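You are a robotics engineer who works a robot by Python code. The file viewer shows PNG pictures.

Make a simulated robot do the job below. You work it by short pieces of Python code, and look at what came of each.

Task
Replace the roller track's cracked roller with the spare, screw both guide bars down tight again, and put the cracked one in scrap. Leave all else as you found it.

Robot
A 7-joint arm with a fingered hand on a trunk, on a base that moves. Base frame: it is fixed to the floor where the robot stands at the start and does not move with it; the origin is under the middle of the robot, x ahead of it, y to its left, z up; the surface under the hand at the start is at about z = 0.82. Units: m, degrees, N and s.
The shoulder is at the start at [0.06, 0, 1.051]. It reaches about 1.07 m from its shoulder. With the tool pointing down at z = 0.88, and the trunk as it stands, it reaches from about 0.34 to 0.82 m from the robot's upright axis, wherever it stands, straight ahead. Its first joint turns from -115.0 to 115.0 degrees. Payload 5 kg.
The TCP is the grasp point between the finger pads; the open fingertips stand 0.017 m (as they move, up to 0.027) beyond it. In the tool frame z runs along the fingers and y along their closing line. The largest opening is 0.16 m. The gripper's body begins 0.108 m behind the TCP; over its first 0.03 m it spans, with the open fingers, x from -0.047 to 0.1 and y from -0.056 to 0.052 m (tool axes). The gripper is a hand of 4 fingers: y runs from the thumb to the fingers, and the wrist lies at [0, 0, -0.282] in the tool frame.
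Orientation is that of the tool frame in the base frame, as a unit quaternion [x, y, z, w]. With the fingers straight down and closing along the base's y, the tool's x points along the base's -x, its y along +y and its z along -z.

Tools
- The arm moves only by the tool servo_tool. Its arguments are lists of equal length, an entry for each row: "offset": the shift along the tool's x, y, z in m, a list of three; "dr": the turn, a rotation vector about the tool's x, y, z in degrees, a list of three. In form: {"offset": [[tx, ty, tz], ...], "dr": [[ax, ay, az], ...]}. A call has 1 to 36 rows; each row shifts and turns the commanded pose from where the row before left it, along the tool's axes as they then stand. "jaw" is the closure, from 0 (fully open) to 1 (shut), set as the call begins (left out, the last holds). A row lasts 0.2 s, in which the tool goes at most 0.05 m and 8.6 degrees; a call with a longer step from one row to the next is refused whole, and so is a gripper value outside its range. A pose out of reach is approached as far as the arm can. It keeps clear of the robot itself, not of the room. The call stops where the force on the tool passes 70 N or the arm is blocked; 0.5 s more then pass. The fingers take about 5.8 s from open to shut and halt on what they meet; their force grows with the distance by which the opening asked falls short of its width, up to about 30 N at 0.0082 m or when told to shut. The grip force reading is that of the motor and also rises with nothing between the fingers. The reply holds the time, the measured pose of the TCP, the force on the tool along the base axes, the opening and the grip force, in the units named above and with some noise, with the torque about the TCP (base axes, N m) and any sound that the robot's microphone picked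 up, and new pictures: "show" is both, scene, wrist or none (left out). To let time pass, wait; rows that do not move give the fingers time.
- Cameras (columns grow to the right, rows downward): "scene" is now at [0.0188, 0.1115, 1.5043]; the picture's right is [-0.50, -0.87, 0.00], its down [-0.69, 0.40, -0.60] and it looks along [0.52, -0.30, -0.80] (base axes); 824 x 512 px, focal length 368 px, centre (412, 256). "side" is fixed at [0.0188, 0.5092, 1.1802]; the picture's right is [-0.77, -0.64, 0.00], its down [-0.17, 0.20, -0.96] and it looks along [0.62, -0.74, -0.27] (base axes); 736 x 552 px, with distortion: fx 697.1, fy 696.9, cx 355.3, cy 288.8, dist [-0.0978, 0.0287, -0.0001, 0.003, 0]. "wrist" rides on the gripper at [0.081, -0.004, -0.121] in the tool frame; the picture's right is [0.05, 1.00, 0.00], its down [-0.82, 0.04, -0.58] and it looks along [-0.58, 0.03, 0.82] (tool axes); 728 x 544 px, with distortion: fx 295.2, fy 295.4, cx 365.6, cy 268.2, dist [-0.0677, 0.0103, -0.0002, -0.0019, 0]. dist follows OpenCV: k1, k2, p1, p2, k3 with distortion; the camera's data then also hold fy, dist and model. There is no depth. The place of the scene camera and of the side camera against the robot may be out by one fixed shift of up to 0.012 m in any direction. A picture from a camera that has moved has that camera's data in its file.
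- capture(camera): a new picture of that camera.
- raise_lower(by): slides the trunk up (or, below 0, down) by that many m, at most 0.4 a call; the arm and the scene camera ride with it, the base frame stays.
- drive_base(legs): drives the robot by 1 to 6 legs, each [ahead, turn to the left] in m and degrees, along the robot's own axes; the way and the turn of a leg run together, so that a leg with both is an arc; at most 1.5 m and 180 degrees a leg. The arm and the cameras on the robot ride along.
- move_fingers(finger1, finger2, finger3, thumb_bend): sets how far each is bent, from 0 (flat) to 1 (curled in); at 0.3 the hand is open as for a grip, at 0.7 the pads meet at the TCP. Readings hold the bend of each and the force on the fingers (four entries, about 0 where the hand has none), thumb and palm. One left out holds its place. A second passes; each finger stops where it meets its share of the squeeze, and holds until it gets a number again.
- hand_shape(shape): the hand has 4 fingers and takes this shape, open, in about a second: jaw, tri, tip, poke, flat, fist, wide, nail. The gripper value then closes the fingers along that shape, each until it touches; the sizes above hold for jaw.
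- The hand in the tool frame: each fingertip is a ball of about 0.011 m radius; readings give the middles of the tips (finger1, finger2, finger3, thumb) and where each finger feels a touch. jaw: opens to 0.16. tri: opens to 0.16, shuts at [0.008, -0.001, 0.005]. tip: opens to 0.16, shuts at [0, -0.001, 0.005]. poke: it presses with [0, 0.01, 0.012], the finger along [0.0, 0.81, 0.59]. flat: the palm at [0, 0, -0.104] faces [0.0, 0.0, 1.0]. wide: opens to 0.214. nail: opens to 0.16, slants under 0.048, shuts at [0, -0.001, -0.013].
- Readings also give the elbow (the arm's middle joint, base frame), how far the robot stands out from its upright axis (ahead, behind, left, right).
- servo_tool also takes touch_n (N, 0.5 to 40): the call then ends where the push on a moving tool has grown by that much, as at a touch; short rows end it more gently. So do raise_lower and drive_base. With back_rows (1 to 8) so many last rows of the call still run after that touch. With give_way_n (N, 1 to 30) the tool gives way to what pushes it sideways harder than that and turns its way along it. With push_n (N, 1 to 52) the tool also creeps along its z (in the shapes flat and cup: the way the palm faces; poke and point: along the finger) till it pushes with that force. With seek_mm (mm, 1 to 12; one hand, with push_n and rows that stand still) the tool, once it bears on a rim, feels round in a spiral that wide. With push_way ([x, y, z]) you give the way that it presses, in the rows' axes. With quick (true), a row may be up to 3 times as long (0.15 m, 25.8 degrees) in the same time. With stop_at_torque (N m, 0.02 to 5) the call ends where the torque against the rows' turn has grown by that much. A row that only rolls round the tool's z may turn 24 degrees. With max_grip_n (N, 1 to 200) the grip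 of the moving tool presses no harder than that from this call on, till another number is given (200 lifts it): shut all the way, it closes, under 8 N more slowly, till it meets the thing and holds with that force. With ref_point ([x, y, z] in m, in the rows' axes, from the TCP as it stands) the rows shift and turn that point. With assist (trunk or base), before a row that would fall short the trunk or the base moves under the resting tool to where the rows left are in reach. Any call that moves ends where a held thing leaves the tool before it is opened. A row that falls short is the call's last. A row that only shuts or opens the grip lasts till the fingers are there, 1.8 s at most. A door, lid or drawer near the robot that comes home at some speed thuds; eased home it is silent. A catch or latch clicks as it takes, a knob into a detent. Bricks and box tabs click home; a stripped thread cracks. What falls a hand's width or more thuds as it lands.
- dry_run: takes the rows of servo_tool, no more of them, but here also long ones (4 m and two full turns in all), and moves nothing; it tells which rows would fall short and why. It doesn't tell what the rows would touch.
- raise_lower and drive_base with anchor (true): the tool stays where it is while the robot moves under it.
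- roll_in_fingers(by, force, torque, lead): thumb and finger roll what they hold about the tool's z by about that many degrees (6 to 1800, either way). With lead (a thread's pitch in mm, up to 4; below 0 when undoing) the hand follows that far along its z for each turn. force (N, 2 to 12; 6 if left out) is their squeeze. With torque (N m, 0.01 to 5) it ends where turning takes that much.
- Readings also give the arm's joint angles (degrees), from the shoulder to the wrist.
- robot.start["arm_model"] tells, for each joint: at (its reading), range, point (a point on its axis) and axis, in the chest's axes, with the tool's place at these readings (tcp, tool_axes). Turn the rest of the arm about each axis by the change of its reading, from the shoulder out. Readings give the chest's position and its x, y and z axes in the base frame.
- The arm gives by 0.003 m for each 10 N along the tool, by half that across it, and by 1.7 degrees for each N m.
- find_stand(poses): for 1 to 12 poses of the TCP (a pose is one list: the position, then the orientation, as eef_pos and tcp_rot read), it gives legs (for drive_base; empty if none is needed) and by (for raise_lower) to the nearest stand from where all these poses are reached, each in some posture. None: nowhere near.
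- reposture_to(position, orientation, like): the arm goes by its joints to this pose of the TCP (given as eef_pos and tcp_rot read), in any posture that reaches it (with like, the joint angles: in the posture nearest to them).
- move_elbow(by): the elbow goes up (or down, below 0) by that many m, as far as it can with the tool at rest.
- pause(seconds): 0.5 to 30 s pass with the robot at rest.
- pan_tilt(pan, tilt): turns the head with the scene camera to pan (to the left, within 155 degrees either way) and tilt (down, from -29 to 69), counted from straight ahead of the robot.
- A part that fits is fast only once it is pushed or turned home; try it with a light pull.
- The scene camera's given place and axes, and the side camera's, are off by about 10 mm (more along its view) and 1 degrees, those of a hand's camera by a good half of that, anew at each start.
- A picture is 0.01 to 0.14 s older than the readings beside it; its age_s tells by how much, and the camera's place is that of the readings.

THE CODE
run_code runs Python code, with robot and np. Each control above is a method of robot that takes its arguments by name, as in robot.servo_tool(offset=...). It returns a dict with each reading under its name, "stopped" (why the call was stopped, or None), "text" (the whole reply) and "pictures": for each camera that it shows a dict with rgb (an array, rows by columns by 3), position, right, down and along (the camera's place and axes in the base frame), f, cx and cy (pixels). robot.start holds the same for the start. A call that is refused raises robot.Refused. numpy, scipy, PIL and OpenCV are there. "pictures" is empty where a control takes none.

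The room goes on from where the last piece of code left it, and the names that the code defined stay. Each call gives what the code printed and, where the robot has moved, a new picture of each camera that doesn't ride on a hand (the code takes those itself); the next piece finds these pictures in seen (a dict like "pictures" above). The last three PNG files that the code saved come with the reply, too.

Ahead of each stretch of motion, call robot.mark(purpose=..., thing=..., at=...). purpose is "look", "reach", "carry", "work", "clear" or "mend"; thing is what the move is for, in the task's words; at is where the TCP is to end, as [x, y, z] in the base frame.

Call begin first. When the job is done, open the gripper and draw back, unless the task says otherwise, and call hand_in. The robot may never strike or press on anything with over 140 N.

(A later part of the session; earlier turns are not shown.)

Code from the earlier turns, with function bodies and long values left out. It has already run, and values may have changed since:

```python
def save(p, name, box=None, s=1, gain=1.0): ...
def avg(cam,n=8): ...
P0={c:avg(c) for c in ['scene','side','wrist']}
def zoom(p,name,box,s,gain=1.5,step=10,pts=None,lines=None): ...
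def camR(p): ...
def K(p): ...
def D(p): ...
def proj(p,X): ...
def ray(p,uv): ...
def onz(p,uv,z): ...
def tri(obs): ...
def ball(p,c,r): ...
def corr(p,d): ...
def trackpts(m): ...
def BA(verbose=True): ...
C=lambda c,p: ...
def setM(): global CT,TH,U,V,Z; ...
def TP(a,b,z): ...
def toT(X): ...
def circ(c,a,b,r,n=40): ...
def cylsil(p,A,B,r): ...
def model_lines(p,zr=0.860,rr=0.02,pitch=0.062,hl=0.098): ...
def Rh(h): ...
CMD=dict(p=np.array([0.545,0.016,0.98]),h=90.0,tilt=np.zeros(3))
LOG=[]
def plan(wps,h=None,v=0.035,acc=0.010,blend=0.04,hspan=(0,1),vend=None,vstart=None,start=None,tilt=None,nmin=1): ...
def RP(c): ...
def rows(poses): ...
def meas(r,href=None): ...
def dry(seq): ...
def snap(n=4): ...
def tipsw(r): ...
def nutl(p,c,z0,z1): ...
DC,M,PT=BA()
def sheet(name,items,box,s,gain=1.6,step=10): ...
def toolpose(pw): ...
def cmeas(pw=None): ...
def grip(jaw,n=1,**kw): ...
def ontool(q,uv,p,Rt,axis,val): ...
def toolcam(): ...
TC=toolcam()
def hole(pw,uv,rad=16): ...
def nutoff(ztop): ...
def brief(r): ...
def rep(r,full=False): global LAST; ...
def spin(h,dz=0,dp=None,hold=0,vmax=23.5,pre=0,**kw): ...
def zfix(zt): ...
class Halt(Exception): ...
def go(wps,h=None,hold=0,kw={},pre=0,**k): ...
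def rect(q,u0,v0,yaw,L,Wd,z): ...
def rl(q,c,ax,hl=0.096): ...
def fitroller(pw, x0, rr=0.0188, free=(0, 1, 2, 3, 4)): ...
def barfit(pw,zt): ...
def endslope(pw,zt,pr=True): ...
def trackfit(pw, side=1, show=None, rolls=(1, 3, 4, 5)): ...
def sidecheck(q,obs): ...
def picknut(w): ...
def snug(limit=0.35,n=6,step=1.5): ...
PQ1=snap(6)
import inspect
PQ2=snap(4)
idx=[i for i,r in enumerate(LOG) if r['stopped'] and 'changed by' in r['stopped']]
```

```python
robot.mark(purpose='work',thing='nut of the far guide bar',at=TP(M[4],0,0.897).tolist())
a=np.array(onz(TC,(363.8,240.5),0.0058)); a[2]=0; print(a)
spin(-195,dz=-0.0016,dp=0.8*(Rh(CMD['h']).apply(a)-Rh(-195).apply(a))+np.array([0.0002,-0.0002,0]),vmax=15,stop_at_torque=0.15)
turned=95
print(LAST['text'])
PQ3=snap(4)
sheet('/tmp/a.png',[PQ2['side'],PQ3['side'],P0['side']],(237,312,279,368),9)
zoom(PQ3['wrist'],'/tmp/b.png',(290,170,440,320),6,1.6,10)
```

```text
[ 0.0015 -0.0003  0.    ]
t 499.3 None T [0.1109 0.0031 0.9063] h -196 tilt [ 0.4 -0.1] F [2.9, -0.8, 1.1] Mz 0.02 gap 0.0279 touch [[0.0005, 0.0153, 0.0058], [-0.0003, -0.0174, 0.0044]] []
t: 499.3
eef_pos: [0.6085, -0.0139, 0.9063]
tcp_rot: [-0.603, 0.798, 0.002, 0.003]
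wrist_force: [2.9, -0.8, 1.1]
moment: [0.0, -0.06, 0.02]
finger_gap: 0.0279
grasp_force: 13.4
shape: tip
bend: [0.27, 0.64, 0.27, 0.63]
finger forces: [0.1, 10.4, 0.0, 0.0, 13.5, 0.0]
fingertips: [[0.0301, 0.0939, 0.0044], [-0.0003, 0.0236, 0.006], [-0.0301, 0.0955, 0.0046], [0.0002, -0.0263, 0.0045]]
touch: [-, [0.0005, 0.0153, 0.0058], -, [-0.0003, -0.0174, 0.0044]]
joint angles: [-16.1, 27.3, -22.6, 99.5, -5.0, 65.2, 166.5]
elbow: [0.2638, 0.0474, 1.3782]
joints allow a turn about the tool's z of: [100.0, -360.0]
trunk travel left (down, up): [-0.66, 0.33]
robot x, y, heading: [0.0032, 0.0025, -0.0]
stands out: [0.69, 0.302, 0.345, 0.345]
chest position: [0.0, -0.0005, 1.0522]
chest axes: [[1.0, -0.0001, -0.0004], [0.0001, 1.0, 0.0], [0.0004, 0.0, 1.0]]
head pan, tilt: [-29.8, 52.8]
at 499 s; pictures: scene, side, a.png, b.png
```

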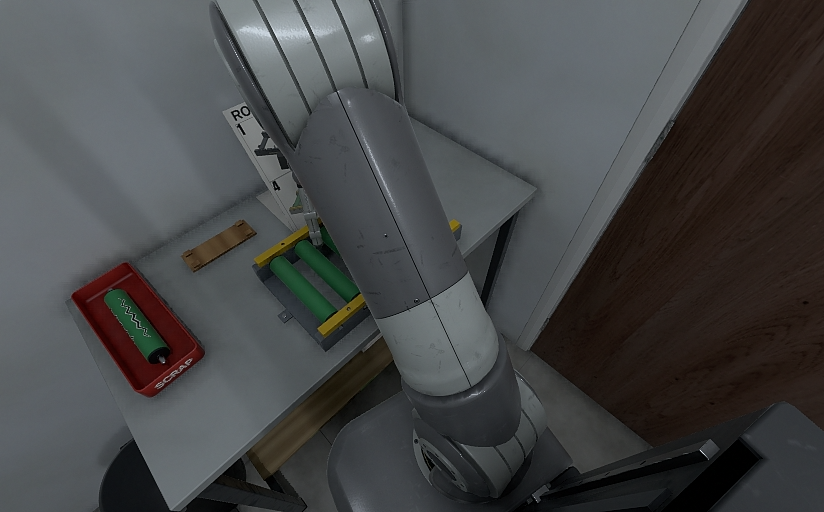

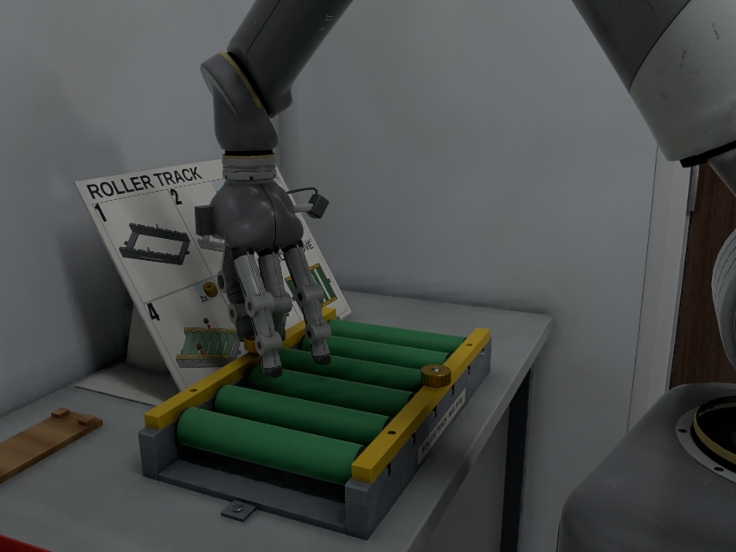

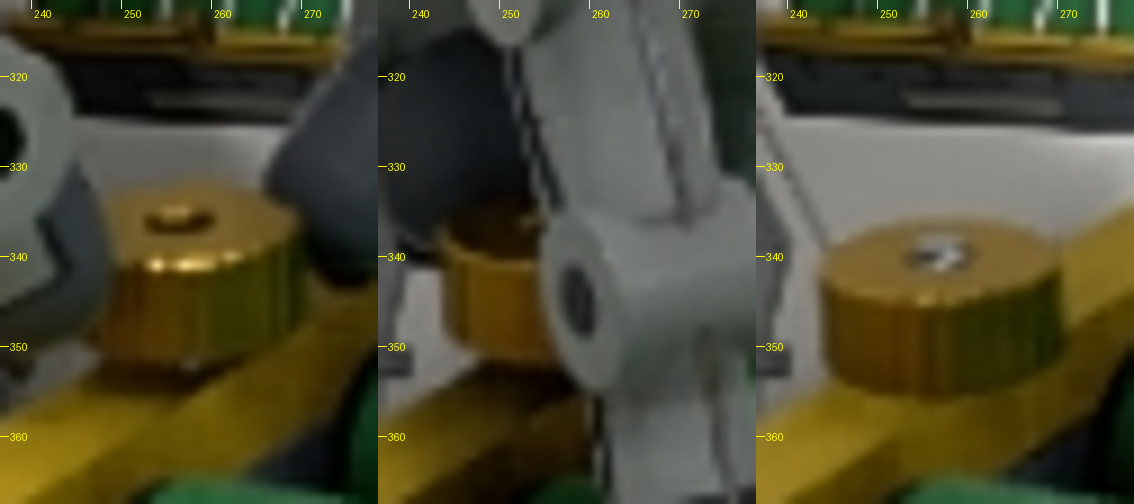

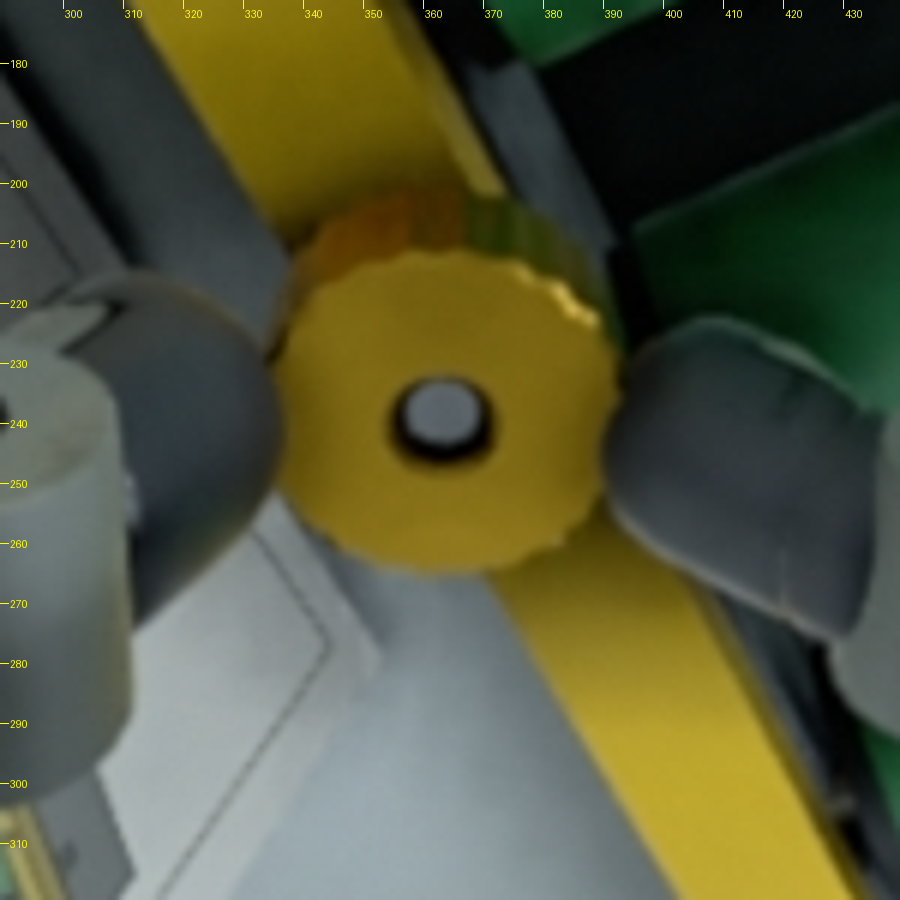

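```python
def fstroke():
    global turned,PW
    spin(-60,dz=0.7*zfix(max(0.9040,0.9060-turned/360*0.00125)),pre=1,jaw=0.74,max_grip_n=10); assert not LAST['stopped']
    w,PW=nutoff(0.9004-turned/360*0.00125)
    SIDE.append(avg('side',3))
    spin(-195,dz=-0.0004 if LAST['eef_pos'][2]>0.9037 else 0,dp=0.6*np.clip(w,-.003,.003),pre=1,jaw=0.86,stop_at_torque=0.15)
    turned+=-60-CMD['h']; print('turned',turned,LAST['joint angles'])
    assert not LAST['stopped']
SIDE=[]
for i in range(3): fstroke()
sheet('/tmp/a.png',SIDE+[P0['side']],(237,318,279,362),8)
zoom(PW,'/tmp/b.png',(290,170,440,320),5,1.6,10)
```

```text
t 502.2 None T [0.1096 0.0024 0.9059] h -60 tilt [-0.1  0.2] F [0.2, 0.0, -0.1] Mz 0.0 gap 0.042 touch [] []
   hole [366.5 243.8] area 206 zt 0.0055 world off mm [ 0.4 -1.1  0. ]
t 505.2 None T [0.1108 0.0019 0.9042] h -195 tilt [ 0.3 -0. ] F [-0.7, 0.8, -0.4] Mz -0.01 gap 0.0284 touch [[-0.0016, 0.0164, 0.0062], [0.0003, -0.0144, 0.004]] []
turned 230.0 [-14.6, 27.4, -20.9, 99.3, -5.8, 65.0, 166.7]
t 508.1 None T [0.1108 0.0014 0.9049] h -60 tilt [-0.1 -0.1] F [-0.1, 0.0, -0.1] Mz 0.0 gap 0.0416 touch [] []
   hole [364.6 242.1] area 200 zt 0.0067 world off mm [ 0.1 -0.2  0. ]
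t 510.7 None T [0.1104 0.0012 0.9047] h -195 tilt [0.1 0.2] F [-0.5, -0.2, 0.5] Mz 0.08 gap 0.0287 touch [[0.0001, 0.0163, 0.0063], [-0.0018, -0.016, 0.0057]] []
turned 365.0 [-15.3, 27.4, -21.7, 99.1, -5.9, 65.6, 166.5]
t 514.0 None T [0.1101 0.0022 0.9047] h -60 tilt [ 0.1 -0.2] F [-0.1, 1.2, 1.2] Mz 0.01 gap 0.0411 touch [] []
   hole [365.4 239.5] area 202 zt 0.0062 world off mm [1.8 0.5 0. ]
t 516.7 None T [0.1105 0.0025 0.9053] h -195 tilt [0.4 0.2] F [-0.7, 0.0, 0.2] Mz 0.02 gap 0.0279 touch [[-0.0009, 0.0165, 0.0058], [0.0008, -0.016, 0.0041]] []
turned 500.0 [-15.4, 27.5, -21.9, 99.2, -5.2, 65.3, 166.1]
at 517 s; pictures: scene, side, a.png, b.png
```

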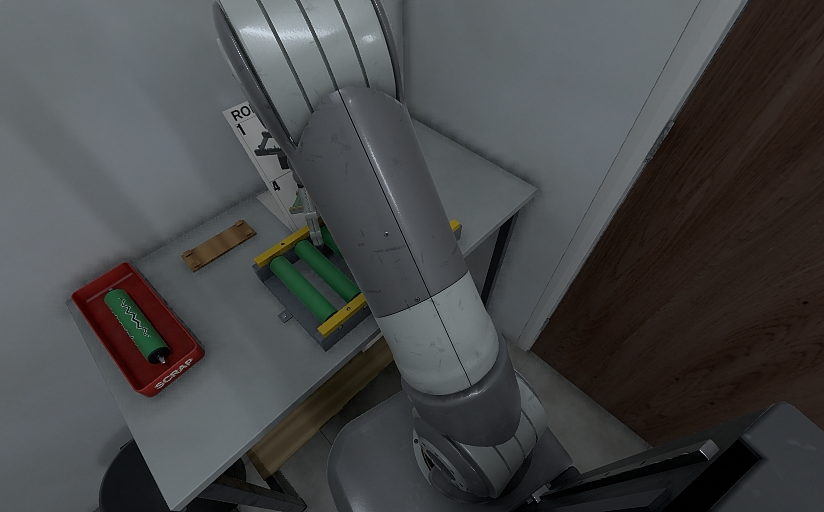

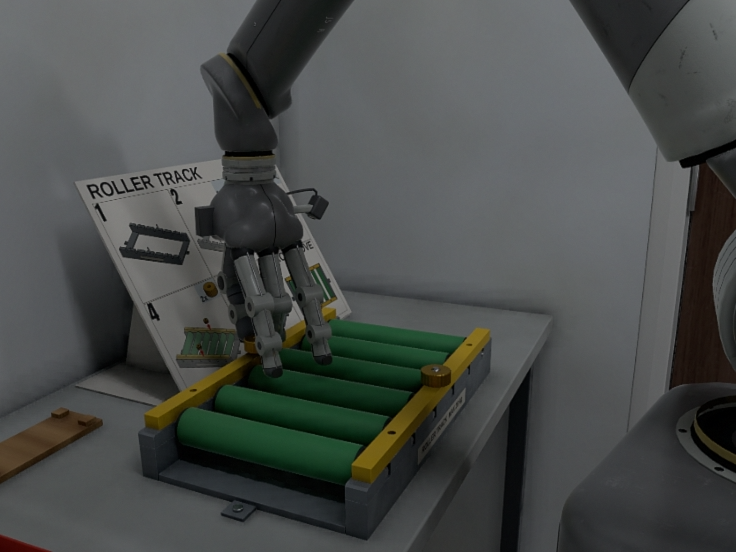

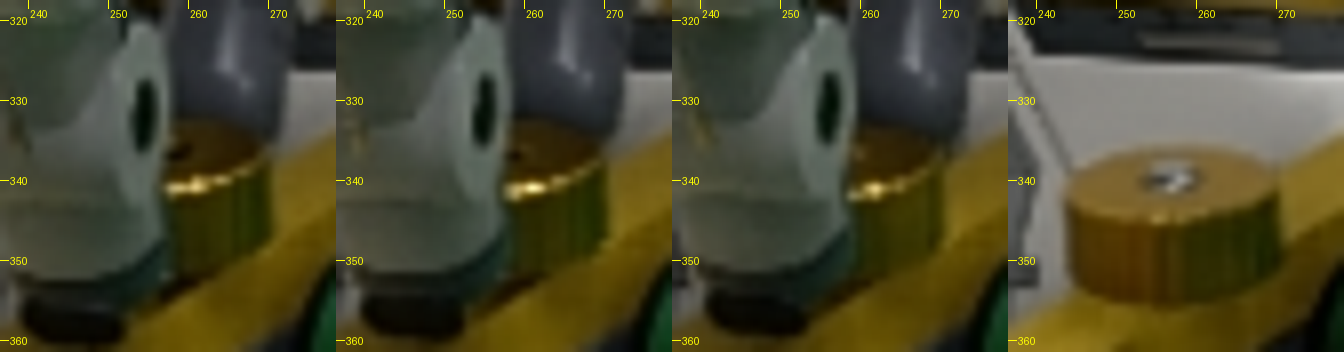

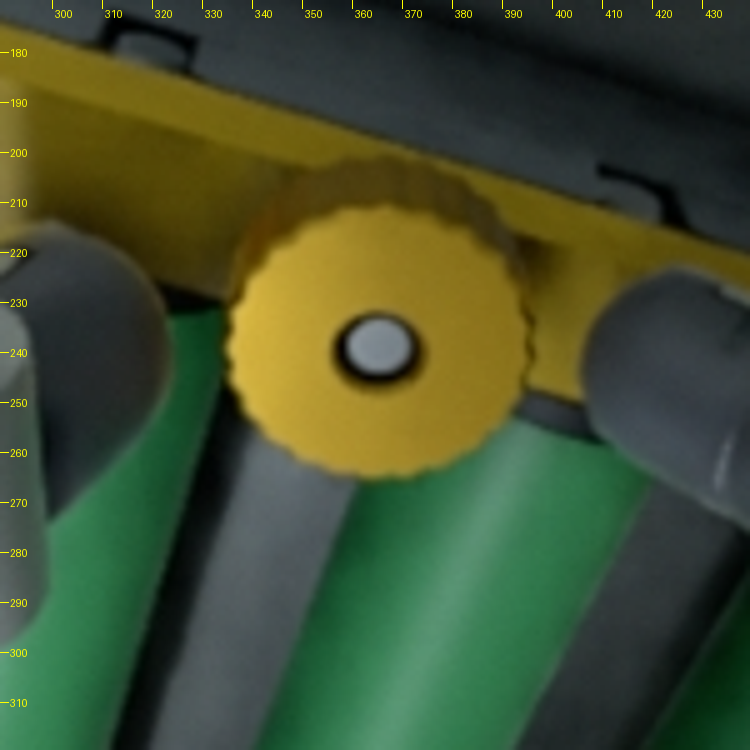

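```python
SIDE=[]
for i in range(5): fstroke()
sheet('/tmp/a.png',SIDE[::2]+[P0['side']],(237,318,279,362),8)
zoom(PW,'/tmp/b.png',(290,170,440,320),5,1.6,10)
```

```text
t 519.7 None T [0.1105 0.0023 0.903 ] h -60 tilt [-0.1 -0. ] F [-0.3, -0.1, -0.2] Mz -0.02 gap 0.0414 touch [] []
   hole [364.9 244. ] area 198 zt 0.0050 world off mm [ 0.1 -0.4  0. ]
t 522.6 None T [0.1103 0.0016 0.9035] h -195 tilt [ 0.2 -0. ] F [-2.4, -2.1, 0.3] Mz 0.03 gap 0.027 touch [[0.0008, 0.0161, 0.0054], [-0.0015, -0.0154, 0.0032]] []
turned 635.0 [-15.6, 27.6, -22.1, 99.5, -5.1, 64.8, 166.3]
t 525.5 None T [0.11   0.0017 0.9036] h -60 tilt [ 0.1 -0.2] F [0.3, 0.6, -0.4] Mz -0.03 gap 0.0399 touch [] []
   hole [365.1 242.3] area 208 zt 0.0058 world off mm [ 0.6 -0.2  0. ]
t 528.3 None T [0.1097 0.0013 0.9032] h -196 tilt [0.2 0.1] F [-1.9, -3.4, -0.8] Mz 0.04 gap 0.0273 touch [[-0.0014, 0.0163, 0.0059], [0.0023, -0.0162, 0.0046]] []
turned 770.0 [-14.8, 27.5, -21.1, 99.4, -5.7, 65.0, 166.9]
t 531.3 None T [0.1114 0.0019 0.9052] h -60 tilt [ 0.  -0.1] F [-0.2, 0.0, 0.1] Mz 0.0 gap 0.0424 touch [] []
   hole [364.4 242.9] area 200 zt 0.0077 world off mm [-0.9 -0.7  0. ]
t 534.2 None T [0.1098 0.0016 0.9044] h -195 tilt [0. 0.] F [-1.3, -3.1, 0.1] Mz 0.05 gap 0.0275 touch [[0.0017, 0.0152, 0.0063], [-0.0003, -0.0158, 0.0053]] []
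turned 905.0 [-15.2, 27.4, -21.6, 99.4, -5.7, 64.9, 166.8]
t 537.1 None T [0.1111 0.0018 0.905 ] h -60 tilt [-0.2 -0.3] F [0.2, -0.5, -0.2] Mz -0.02 gap 0.0417 touch [] []
   hole [364.8 241.5] area 204 zt 0.0082 world off mm [-0.3 -0.5  0. ]
t 540.0 None T [0.1106 0.0019 0.9045] h -196 tilt [ 0.2 -0.1] F [-2.0, 1.2, 0.1] Mz 0.01 gap 0.0291 touch [[-0.0003, 0.0163, 0.0055], [0.0014, -0.0168, 0.0062]] []
turned 1040.0 [-15.3, 27.5, -21.8, 99.5, -5.4, 64.9, 166.7]
t 542.9 None T [0.1105 0.0013 0.9022] h -60 tilt [0. 0.] F [-0.5, -0.7, 0.1] Mz 0.0 gap 0.0417 touch [] []
   hole [364.7 242.4] area 206 zt 0.0059 world off mm [ 0.4 -0.   0. ]
t 545.7 None T [0.1106 0.0014 0.9019] h -195 tilt [0.3 0.2] F [-0.4, 2.1, 0.4] Mz 0.04 gap 0.0276 touch [[0.0008, 0.0151, 0.0063], [-0.0009, -0.0154, 0.0048]] []
turned 1175.0 [-15.2, 27.6, -21.7, 99.4, -5.1, 64.9, 166.1]
at 546 s; pictures: scene, side, a.png, b.png
```

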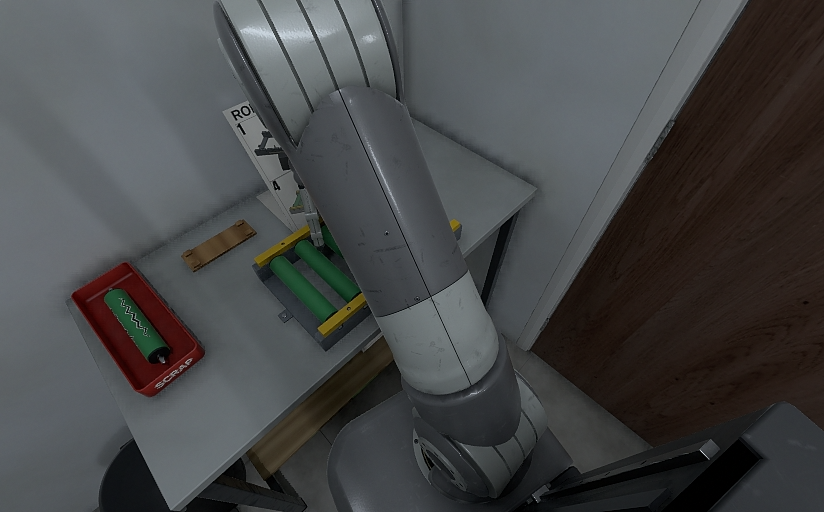

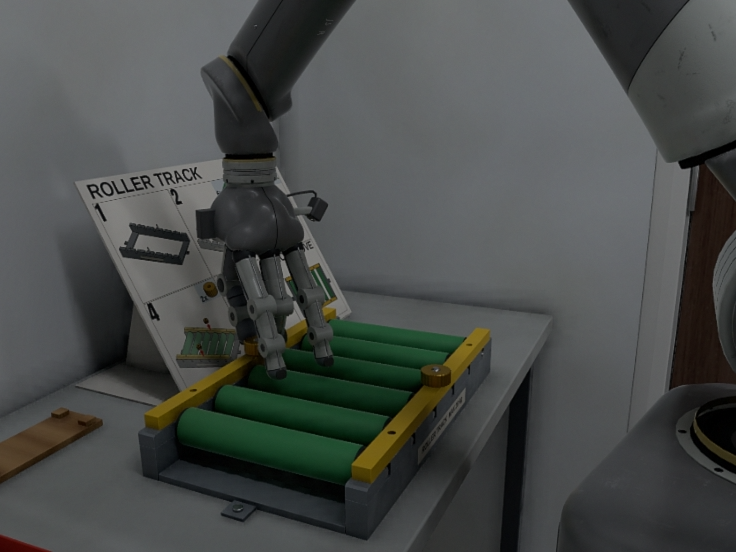

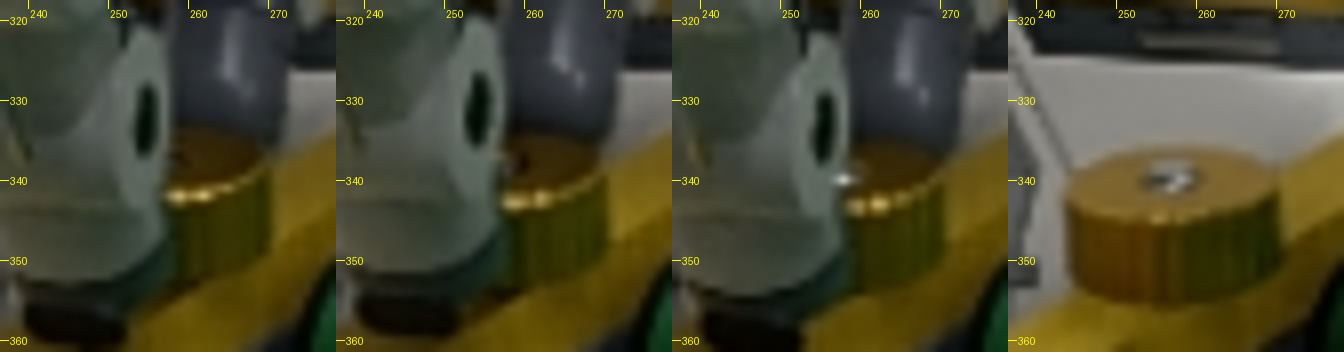

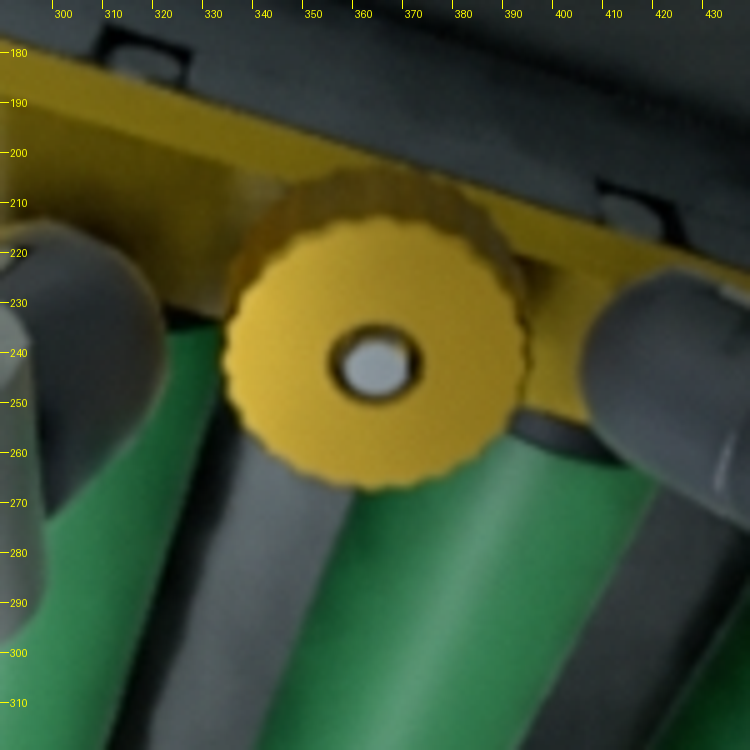

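```python
SIDE=[]
try:
    for i in range(2): fstroke()
except AssertionError: print('stop:',LAST['stopped'])
sheet('/tmp/a.png',SIDE+[avg('side',3),P0['side']],(237,318,279,362),8)
zoom(PW,'/tmp/b.png',(290,170,440,320),5,1.6,10)
```

```text
t 548.6 None T [ 0.1108 -0.0004  0.9037] h -60 tilt [-0.1 -0. ] F [0.1, -0.3, -0.4] Mz -0.01 gap 0.0419 touch [] []
   hole [362.3 240.4] area 213 zt 0.0074 world off mm [-0.1  1.1  0. ]
t 551.5 None T [0.1087 0.0007 0.9043] h -196 tilt [0.3 0.1] F [-0.8, -2.8, 1.0] Mz 0.03 gap 0.0284 touch [[-0.0017, 0.0157, 0.0071], [0.0008, -0.017, 0.0071]] []
turned 1310.0 [-14.5, 27.4, -20.8, 99.5, -5.8, 64.9, 167.2]
t 554.4 None T [0.1105 0.0017 0.9032] h -60 tilt [0.1 0. ] F [-0.3, -0.5, -0.1] Mz 0.01 gap 0.0423 touch [] []
   hole [365.5 240.9] area 218 zt 0.0085 world off mm [ 0.1 -0.7  0. ]
t 557.1 None T [0.1105 0.0009 0.904 ] h -196 tilt [ 0.2 -0.4] F [1.1, 0.3, 0.0] Mz 0.03 gap 0.0252 touch [[-0.0005, 0.0167, 0.0079], [-0.0002, -0.0153, 0.0089]] []
turned 1445.0 [-14.8, 27.2, -21.1, 99.6, -5.6, 64.4, 167.2]
at 557 s; pictures: scene, side, a.png, b.png
```

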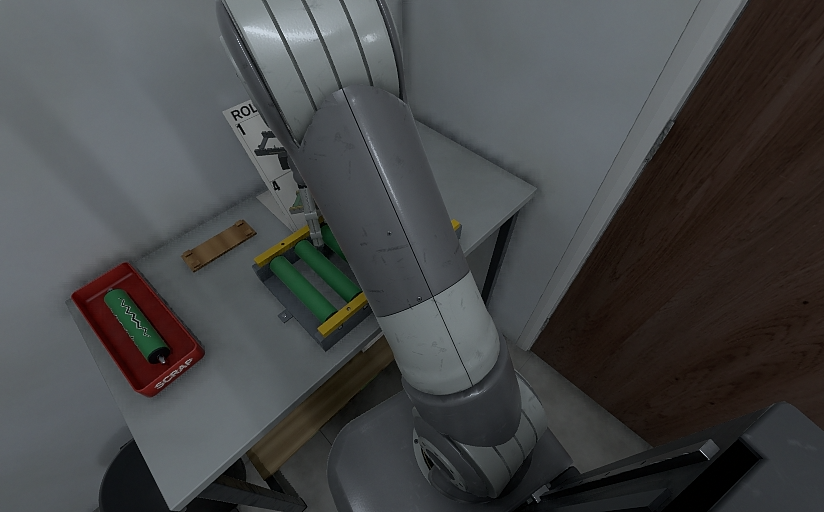

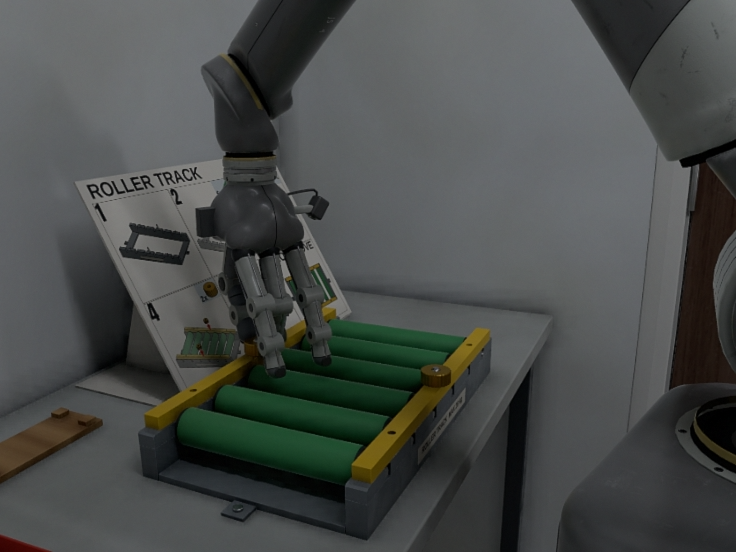

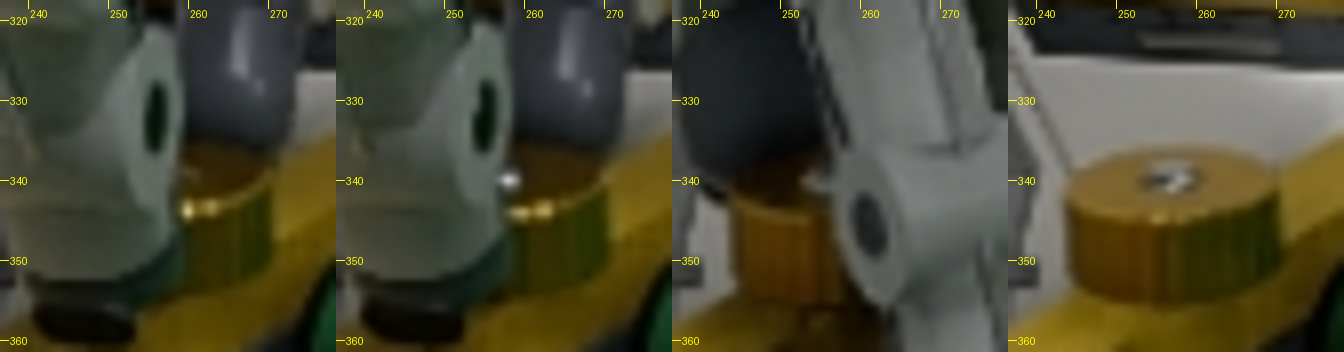

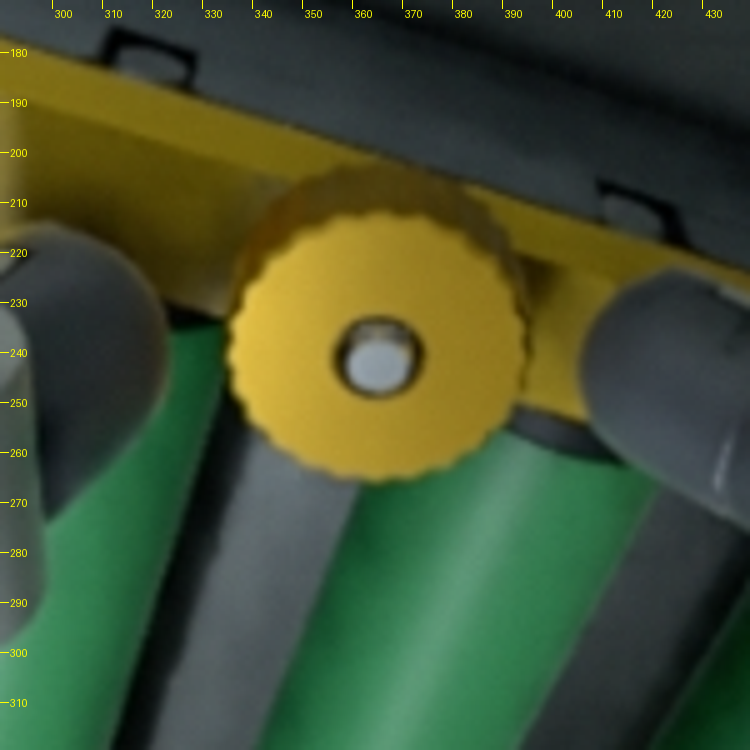

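```python
print(M)
for i,r in enumerate(LOG[:70]):
    t=toT(r['eef_pos'])
    if t[0]>0.09 and abs(t[1])<0.02: print(i,r['t'],np.round(t,4),'h %.0f'%meas(r,href=-120)['h'],r['wrist_force'],r['moment'],r['finger_gap'],r['finger forces'],(r['stopped'] or '')[:30])
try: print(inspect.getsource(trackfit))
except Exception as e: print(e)
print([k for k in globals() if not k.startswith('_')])
```

```text
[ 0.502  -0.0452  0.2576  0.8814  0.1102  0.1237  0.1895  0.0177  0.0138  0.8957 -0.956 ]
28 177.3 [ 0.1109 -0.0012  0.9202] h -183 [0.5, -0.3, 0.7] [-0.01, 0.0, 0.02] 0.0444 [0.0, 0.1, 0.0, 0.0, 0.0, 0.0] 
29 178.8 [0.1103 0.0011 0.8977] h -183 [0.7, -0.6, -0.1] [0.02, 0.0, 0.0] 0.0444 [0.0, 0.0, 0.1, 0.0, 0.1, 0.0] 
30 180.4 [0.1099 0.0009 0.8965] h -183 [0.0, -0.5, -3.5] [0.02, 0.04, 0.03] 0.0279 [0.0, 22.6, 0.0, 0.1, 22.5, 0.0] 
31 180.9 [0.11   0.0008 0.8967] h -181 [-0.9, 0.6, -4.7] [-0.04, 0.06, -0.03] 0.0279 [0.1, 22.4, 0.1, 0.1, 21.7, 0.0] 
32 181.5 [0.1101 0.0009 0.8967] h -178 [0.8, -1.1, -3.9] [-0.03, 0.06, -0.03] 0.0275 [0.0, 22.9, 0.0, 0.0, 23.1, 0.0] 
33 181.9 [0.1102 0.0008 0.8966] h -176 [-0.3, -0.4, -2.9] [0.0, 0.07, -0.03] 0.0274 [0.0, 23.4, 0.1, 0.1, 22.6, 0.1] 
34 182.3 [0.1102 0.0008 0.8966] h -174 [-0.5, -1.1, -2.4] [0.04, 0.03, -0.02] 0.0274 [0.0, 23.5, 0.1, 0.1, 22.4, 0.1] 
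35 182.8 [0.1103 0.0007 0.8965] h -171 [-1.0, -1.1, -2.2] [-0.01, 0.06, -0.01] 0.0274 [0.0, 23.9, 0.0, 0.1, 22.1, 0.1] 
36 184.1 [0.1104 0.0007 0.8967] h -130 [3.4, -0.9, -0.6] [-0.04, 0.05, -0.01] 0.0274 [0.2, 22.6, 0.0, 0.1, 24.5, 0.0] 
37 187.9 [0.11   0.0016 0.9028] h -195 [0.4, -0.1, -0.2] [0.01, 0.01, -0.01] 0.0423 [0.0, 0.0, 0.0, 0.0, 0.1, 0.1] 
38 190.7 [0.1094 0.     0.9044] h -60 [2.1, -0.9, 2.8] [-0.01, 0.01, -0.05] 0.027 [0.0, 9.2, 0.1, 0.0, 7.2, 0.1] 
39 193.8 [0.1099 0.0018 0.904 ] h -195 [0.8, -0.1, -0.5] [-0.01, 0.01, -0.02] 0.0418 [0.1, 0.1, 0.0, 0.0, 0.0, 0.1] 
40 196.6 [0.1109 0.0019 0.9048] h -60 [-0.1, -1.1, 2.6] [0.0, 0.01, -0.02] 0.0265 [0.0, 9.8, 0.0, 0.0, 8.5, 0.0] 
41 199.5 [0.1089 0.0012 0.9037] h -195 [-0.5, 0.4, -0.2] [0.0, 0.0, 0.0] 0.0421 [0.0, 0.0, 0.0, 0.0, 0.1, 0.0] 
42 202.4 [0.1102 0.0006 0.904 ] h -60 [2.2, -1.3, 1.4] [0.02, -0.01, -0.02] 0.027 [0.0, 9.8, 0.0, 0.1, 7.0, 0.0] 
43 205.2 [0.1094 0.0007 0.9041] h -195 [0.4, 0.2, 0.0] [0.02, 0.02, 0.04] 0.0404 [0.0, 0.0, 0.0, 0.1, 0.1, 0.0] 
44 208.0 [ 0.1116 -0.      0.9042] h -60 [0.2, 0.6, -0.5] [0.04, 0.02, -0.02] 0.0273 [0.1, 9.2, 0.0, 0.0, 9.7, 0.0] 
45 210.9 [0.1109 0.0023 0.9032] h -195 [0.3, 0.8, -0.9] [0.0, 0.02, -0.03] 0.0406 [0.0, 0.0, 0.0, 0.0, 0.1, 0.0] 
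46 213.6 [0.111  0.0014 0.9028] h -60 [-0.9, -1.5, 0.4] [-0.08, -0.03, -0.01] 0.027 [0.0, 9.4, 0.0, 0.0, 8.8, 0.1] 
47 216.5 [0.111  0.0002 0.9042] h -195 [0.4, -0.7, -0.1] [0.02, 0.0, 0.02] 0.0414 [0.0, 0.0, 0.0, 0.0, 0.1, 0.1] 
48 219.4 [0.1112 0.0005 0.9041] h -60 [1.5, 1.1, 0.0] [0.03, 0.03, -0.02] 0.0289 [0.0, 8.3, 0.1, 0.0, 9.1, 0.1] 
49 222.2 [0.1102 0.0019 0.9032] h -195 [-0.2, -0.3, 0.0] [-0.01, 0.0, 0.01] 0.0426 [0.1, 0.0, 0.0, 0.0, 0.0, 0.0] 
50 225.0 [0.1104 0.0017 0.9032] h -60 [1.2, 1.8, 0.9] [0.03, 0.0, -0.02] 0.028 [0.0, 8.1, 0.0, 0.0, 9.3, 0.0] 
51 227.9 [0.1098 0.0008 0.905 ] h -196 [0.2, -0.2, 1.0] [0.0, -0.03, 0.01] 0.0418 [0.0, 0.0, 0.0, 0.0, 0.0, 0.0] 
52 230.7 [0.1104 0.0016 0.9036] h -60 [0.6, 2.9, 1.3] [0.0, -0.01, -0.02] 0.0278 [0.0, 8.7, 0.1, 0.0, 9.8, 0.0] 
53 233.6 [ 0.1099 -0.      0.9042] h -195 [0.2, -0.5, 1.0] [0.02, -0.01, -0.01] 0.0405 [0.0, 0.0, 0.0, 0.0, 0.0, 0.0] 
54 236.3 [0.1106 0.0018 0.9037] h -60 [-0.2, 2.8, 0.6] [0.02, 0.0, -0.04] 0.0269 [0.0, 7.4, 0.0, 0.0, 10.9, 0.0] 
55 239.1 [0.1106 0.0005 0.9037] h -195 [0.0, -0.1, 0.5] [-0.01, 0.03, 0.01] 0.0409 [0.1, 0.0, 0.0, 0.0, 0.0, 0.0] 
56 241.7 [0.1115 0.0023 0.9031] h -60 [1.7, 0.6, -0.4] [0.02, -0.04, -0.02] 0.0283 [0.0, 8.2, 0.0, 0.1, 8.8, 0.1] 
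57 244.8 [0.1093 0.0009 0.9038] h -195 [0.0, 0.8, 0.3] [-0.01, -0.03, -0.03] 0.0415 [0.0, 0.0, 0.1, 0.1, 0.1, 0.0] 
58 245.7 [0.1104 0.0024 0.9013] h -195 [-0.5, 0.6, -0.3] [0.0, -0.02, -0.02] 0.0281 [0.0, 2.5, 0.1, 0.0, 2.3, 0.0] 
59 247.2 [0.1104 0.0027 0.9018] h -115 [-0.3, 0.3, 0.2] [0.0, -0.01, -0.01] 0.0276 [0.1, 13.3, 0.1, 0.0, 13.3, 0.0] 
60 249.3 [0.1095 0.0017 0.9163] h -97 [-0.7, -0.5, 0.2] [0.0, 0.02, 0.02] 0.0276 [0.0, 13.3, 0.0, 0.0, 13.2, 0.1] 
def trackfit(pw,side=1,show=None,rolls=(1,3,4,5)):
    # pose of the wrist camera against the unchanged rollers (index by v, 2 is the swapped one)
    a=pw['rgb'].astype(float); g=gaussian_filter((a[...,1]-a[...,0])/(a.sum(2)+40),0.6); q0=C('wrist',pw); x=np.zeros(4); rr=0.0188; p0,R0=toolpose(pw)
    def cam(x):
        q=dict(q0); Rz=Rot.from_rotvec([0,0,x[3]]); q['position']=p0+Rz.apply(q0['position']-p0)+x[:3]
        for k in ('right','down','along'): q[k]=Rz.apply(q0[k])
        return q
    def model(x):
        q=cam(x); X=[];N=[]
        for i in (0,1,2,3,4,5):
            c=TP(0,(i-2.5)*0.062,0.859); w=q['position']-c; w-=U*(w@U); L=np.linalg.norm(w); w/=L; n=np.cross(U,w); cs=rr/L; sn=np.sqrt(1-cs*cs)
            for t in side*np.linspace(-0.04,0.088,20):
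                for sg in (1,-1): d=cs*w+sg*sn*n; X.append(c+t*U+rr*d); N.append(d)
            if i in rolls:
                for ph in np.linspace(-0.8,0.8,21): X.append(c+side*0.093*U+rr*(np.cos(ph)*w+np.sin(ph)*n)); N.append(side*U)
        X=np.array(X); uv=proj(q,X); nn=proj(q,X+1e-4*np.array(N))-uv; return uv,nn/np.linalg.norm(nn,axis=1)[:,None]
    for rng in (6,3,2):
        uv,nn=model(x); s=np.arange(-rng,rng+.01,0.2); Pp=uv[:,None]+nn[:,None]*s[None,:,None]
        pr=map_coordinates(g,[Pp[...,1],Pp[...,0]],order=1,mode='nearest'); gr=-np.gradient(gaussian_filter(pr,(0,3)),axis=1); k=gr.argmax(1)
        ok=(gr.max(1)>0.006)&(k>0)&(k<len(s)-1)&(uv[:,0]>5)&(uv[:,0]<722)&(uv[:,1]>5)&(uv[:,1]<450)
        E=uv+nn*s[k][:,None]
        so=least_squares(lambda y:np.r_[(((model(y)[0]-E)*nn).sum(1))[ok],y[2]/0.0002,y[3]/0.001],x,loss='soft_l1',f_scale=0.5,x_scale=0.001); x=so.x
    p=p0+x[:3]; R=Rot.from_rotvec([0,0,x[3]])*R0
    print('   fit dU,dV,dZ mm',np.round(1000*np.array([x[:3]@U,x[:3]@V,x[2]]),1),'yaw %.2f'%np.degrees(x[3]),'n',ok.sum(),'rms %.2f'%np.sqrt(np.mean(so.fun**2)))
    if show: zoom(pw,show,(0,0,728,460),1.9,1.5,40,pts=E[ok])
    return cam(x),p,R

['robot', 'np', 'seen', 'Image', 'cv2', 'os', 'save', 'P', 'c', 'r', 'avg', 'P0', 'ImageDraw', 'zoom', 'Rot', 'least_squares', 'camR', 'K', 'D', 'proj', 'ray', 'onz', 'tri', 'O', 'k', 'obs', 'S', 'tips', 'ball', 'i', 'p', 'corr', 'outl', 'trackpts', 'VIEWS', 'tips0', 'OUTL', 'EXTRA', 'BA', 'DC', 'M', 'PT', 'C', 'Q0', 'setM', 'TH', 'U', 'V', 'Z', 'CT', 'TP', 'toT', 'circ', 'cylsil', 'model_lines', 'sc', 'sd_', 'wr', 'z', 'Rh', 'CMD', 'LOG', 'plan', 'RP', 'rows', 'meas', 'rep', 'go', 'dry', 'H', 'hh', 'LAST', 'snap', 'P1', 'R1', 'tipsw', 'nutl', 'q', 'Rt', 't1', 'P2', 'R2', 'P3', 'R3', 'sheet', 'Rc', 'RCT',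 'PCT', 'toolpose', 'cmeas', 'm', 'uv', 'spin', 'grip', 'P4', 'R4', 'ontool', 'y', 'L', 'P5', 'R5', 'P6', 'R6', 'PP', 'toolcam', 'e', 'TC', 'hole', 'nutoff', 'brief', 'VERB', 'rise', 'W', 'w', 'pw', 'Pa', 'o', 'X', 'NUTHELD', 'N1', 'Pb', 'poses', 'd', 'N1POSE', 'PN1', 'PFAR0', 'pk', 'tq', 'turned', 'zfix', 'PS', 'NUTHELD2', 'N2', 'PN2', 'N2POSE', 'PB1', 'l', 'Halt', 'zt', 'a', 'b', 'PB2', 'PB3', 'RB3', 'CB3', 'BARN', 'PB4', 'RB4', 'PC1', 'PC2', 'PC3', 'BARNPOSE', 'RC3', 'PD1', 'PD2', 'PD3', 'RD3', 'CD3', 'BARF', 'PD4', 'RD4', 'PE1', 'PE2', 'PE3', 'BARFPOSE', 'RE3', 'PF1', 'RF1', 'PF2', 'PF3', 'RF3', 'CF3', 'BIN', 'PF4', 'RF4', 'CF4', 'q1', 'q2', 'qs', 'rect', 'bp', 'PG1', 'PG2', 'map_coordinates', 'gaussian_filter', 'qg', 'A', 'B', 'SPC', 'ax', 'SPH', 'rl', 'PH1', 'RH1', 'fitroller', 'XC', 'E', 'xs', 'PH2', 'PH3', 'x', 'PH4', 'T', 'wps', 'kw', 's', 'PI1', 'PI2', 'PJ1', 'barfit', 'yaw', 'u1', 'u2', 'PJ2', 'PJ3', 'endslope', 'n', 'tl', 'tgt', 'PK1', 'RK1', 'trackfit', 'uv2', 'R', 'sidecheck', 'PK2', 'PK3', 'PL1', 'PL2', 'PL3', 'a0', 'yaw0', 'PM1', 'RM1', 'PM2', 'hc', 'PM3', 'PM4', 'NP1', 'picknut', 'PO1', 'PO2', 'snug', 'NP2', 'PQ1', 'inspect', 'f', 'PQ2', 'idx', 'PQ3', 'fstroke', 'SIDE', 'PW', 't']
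at 557 s; pictures: none, as the robot has not moved
```

```python
spin(-130,dz=0.9*zfix(0.8980),pre=2,jaw=0.74,max_grip_n=24); assert not LAST['stopped']
w,PW=nutoff(0.8953)
print(toT(CMD['p']),LAST['finger forces'])
assert LAST['eef_pos'][2]>0.8960 and max(LAST['finger forces'])<0.6
h0=CMD['h']
spin(-195,dp=0.5*np.clip(w,-.002,.002),pre=3,vmax=3,hold=2,jaw=0.88,max_grip_n=24,stop_at_torque=0.42)
turned+=h0-CMD['h']; print(turned); print(LAST['text'])
```

```text
t 560.4 None T [0.1114 0.0014 0.8993] h -130 tilt [-0.1  0. ] F [-0.1, 0.1, -1.1] Mz -0.02 gap 0.0399 touch [] []
   hole [365.5 244.5] area 244 zt 0.0043 world off mm [-0.4 -0.5  0. ]
[0.1116 0.0009 0.8992] [0.1, 0.0, 0.0, 0.1, 0.1, 0.1]
t 567.5 None T [0.1101 0.0009 0.8973] h -194 tilt [0.  0.2] F [2.1, -1.57, 0.25] Mz 0.29 gap 0.027 touch [[0.0001, 0.0159, 0.0055], [-0.0001, -0.0151, 0.004]] []
1510.0
t: 567.5
eef_pos: [0.6083, -0.0163, 0.8973]
tcp_rot: [-0.613, 0.79, 0.001, -0.001]
wrist_force: [1.9, -1.3, 1.3]
mean force: [2.1, -1.57, 0.25]
moment: [0.0, -0.01, 0.29]
finger_gap: 0.027
grasp_force: 24.0
shape: tip
bend: [0.27, 0.64, 0.27, 0.64]
finger forces: [0.0, 21.5, 0.1, 0.0, 23.9, 0.0]
fingertips: [[0.0301, 0.0955, 0.0038], [0.0, 0.0234, 0.0055], [-0.0308, 0.094, 0.0054], [-0.0005, -0.0252, 0.0039]]
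touch: [-, [0.0001, 0.0159, 0.0055], -, [-0.0001, -0.0151, 0.004]]
joint angles: [-14.9, 28.1, -21.1, 99.5, -5.6, 64.4, 166.1]
elbow: [0.2734, 0.0426, 1.3775]
joints allow a turn about the tool's z of: [100.0, -360.0]
trunk travel left (down, up): [-0.66, 0.33]
robot x, y, heading: [0.0032, 0.0025, -0.0]
stands out: [0.69, 0.302, 0.345, 0.345]
chest position: [0.0, -0.0005, 1.0513]
chest axes: [[1.0, -0.0001, -0.0003], [0.0001, 1.0, 0.0], [0.0003, 0.0, 1.0]]
head pan, tilt: [-29.8, 52.8]
at 568 s; pictures: scene, side
```

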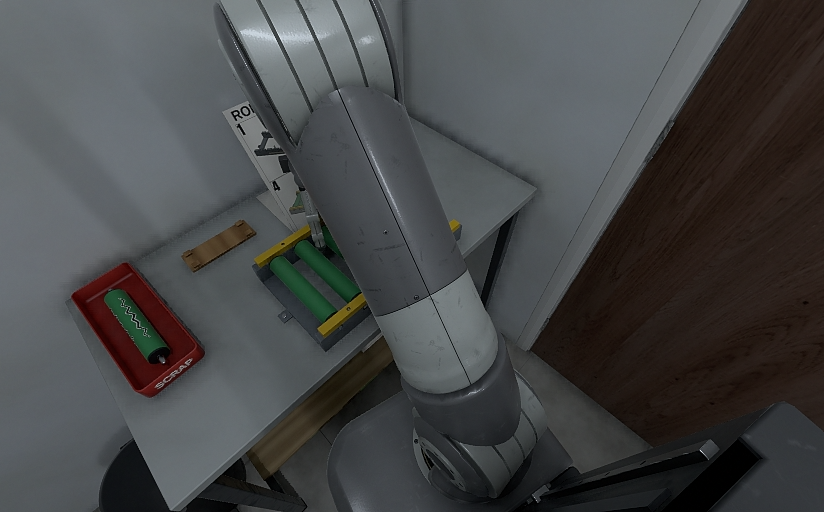

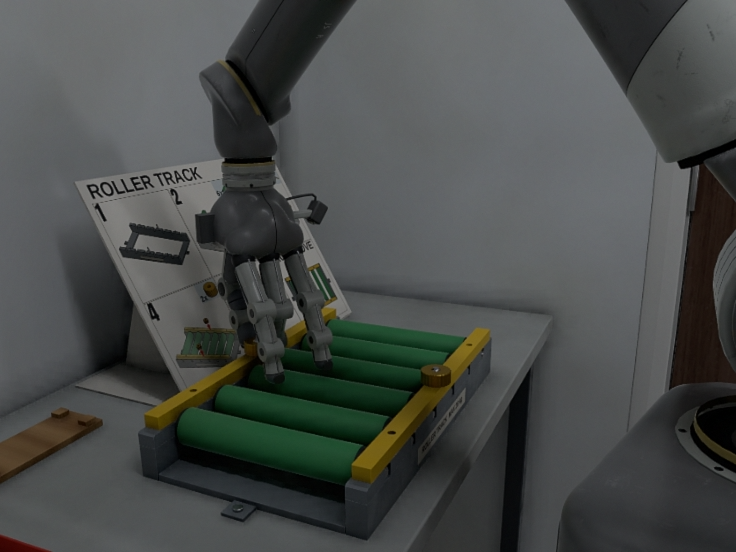

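```python
spin(-145,dz=0.7*zfix(0.8978),pre=2,jaw=0.74,max_grip_n=24); assert not LAST['stopped']
w,PW=nutoff(0.8952)
assert LAST['eef_pos'][2]>0.8958 and max(LAST['finger forces'])<0.6
h0=CMD['h']
spin(-173,dp=0.5*np.clip(w,-.002,.002),pre=3,vmax=2.5,hold=2,jaw=0.88,max_grip_n=24,stop_at_torque=0.46)
turned+=h0-CMD['h']; print(turned); print(LAST['text'])
```

```text
t 570.0 None T [0.11   0.0014 0.9006] h -145 tilt [-0.1 -0.1] F [-0.6, -0.9, -0.1] Mz 0.01 gap 0.0428 touch [] []
   hole [364.2 243.4] area 270 zt 0.0054 world off mm [0. 0. 0.]
t 575.2 None T [0.11   0.003  0.8979] h -172 tilt [-0.1  0.1] F [-2.43, -1.56, 0.11] Mz 0.31 gap 0.0291 touch [[-0.0004, 0.0152, 0.0053], [0.0004, -0.0161, 0.0033]] []
1538.0
t: 575.2
eef_pos: [0.6076, -0.0143, 0.8979]
tcp_rot: [0.752, -0.659, 0.0, 0.001]
wrist_force: [-2.5, -1.0, -0.9]
mean force: [-2.43, -1.56, 0.11]
moment: [-0.03, 0.04, 0.31]
finger_gap: 0.0291
grasp_force: 23.8
shape: tip
bend: [0.24, 0.64, 0.23, 0.63]
finger forces: [0.0, 22.6, 0.0, 0.1, 20.4, 0.1]
fingertips: [[0.0299, 0.0998, 0.0026], [0.0003, 0.0229, 0.005], [-0.0302, 0.0997, 0.003], [0.0, -0.0246, 0.0036]]
touch: [-, [-0.0004, 0.0152, 0.0053], -, [0.0004, -0.0161, 0.0033]]
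joint angles: [-10.9, 27.3, -15.9, 99.6, -8.4, 63.8, 146.7]
elbow: [0.2698, 0.0281, 1.3757]
joints allow a turn about the tool's z of: [120.0, -350.0]
trunk travel left (down, up): [-0.66, 0.33]
robot x, y, heading: [0.0032, 0.0025, -0.0]
stands out: [0.69, 0.302, 0.345, 0.345]
chest position: [-0.0004, -0.0007, 1.0516]
chest axes: [[1.0, -0.0001, 0.0001], [0.0001, 1.0, 0.0001], [-0.0001, -0.0001, 1.0]]
head pan, tilt: [-29.8, 52.8]
at 575 s; pictures: scene, side
```

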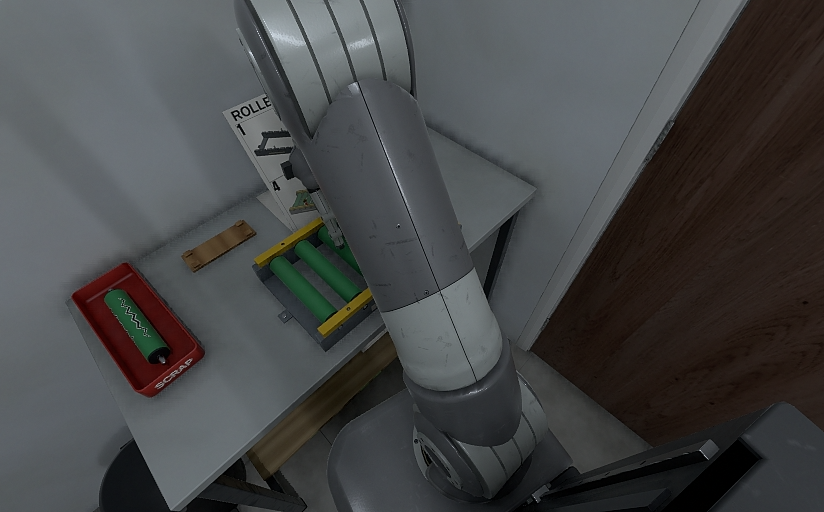

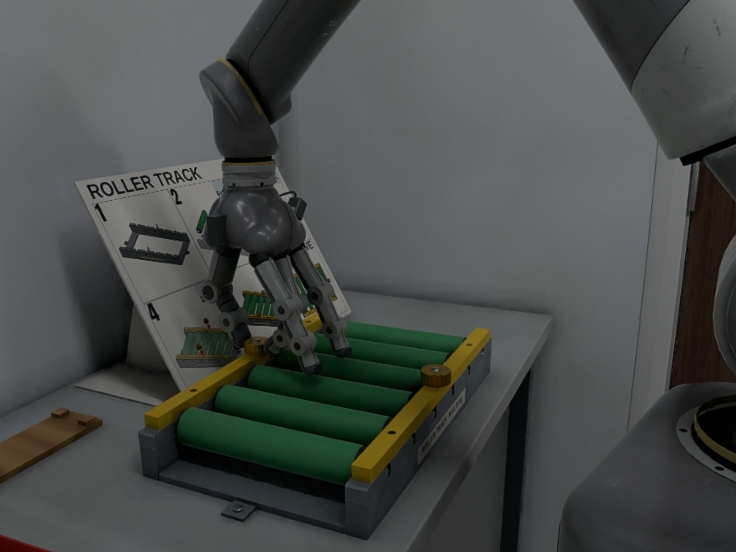

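```python
PT1=avg('wrist',4)
h0=CMD['h']
spin(-185,vmax=2.0,hold=2,stop_at_torque=0.17)
turned+=h0-CMD['h']; print(turned); print(LAST['text'])
PT2=avg('wrist',4)
sheet('/tmp/a.png',[PW,PT1,PT2],(320,195,410,285),6)
```

```text
t 578.3 None T [0.1102 0.0028 0.8982] h -184 tilt [-0.2  0. ] F [-3.32, 0.36, -0.04] Mz 0.47 gap 0.029 touch [[-0.0008, 0.0161, 0.0046], [0.0015, -0.0158, 0.0027]] []
1550.0
t: 578.3
eef_pos: [0.6079, -0.0144, 0.8982]
tcp_rot: [-0.68, 0.733, -0.001, -0.001]
wrist_force: [-4.1, 0.2, 0.2]
mean force: [-3.32, 0.36, -0.04]
moment: [0.0, 0.1, 0.47]
finger_gap: 0.029
grasp_force: 23.7
shape: tip
bend: [0.24, 0.64, 0.23, 0.63]
finger forces: [0.0, 25.1, 0.1, 0.0, 21.5, 0.0]
fingertips: [[0.0299, 0.0998, 0.0026], [0.0003, 0.0229, 0.005], [-0.0302, 0.0997, 0.003], [0.0, -0.0246, 0.0036]]
touch: [-, [-0.0008, 0.0161, 0.0046], -, [0.0015, -0.0158, 0.0027]]
joint angles: [-13.2, 27.6, -18.8, 99.6, -7.0, 63.9, 157.3]
elbow: [0.2722, 0.0385, 1.3753]
joints allow a turn about the tool's z of: [110.0, -360.0]
trunk travel left (down, up): [-0.66, 0.33]
robot x, y, heading: [0.0032, 0.0025, -0.0]
stands out: [0.69, 0.302, 0.345, 0.345]
chest position: [-0.0005, -0.0005, 1.0516]
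chest axes: [[1.0, 0.0, 0.0002], [0.0, 1.0, -0.0001], [-0.0002, 0.0001, 1.0]]
head pan, tilt: [-29.8, 52.8]
at 578 s; pictures: scene, side, a.png
```

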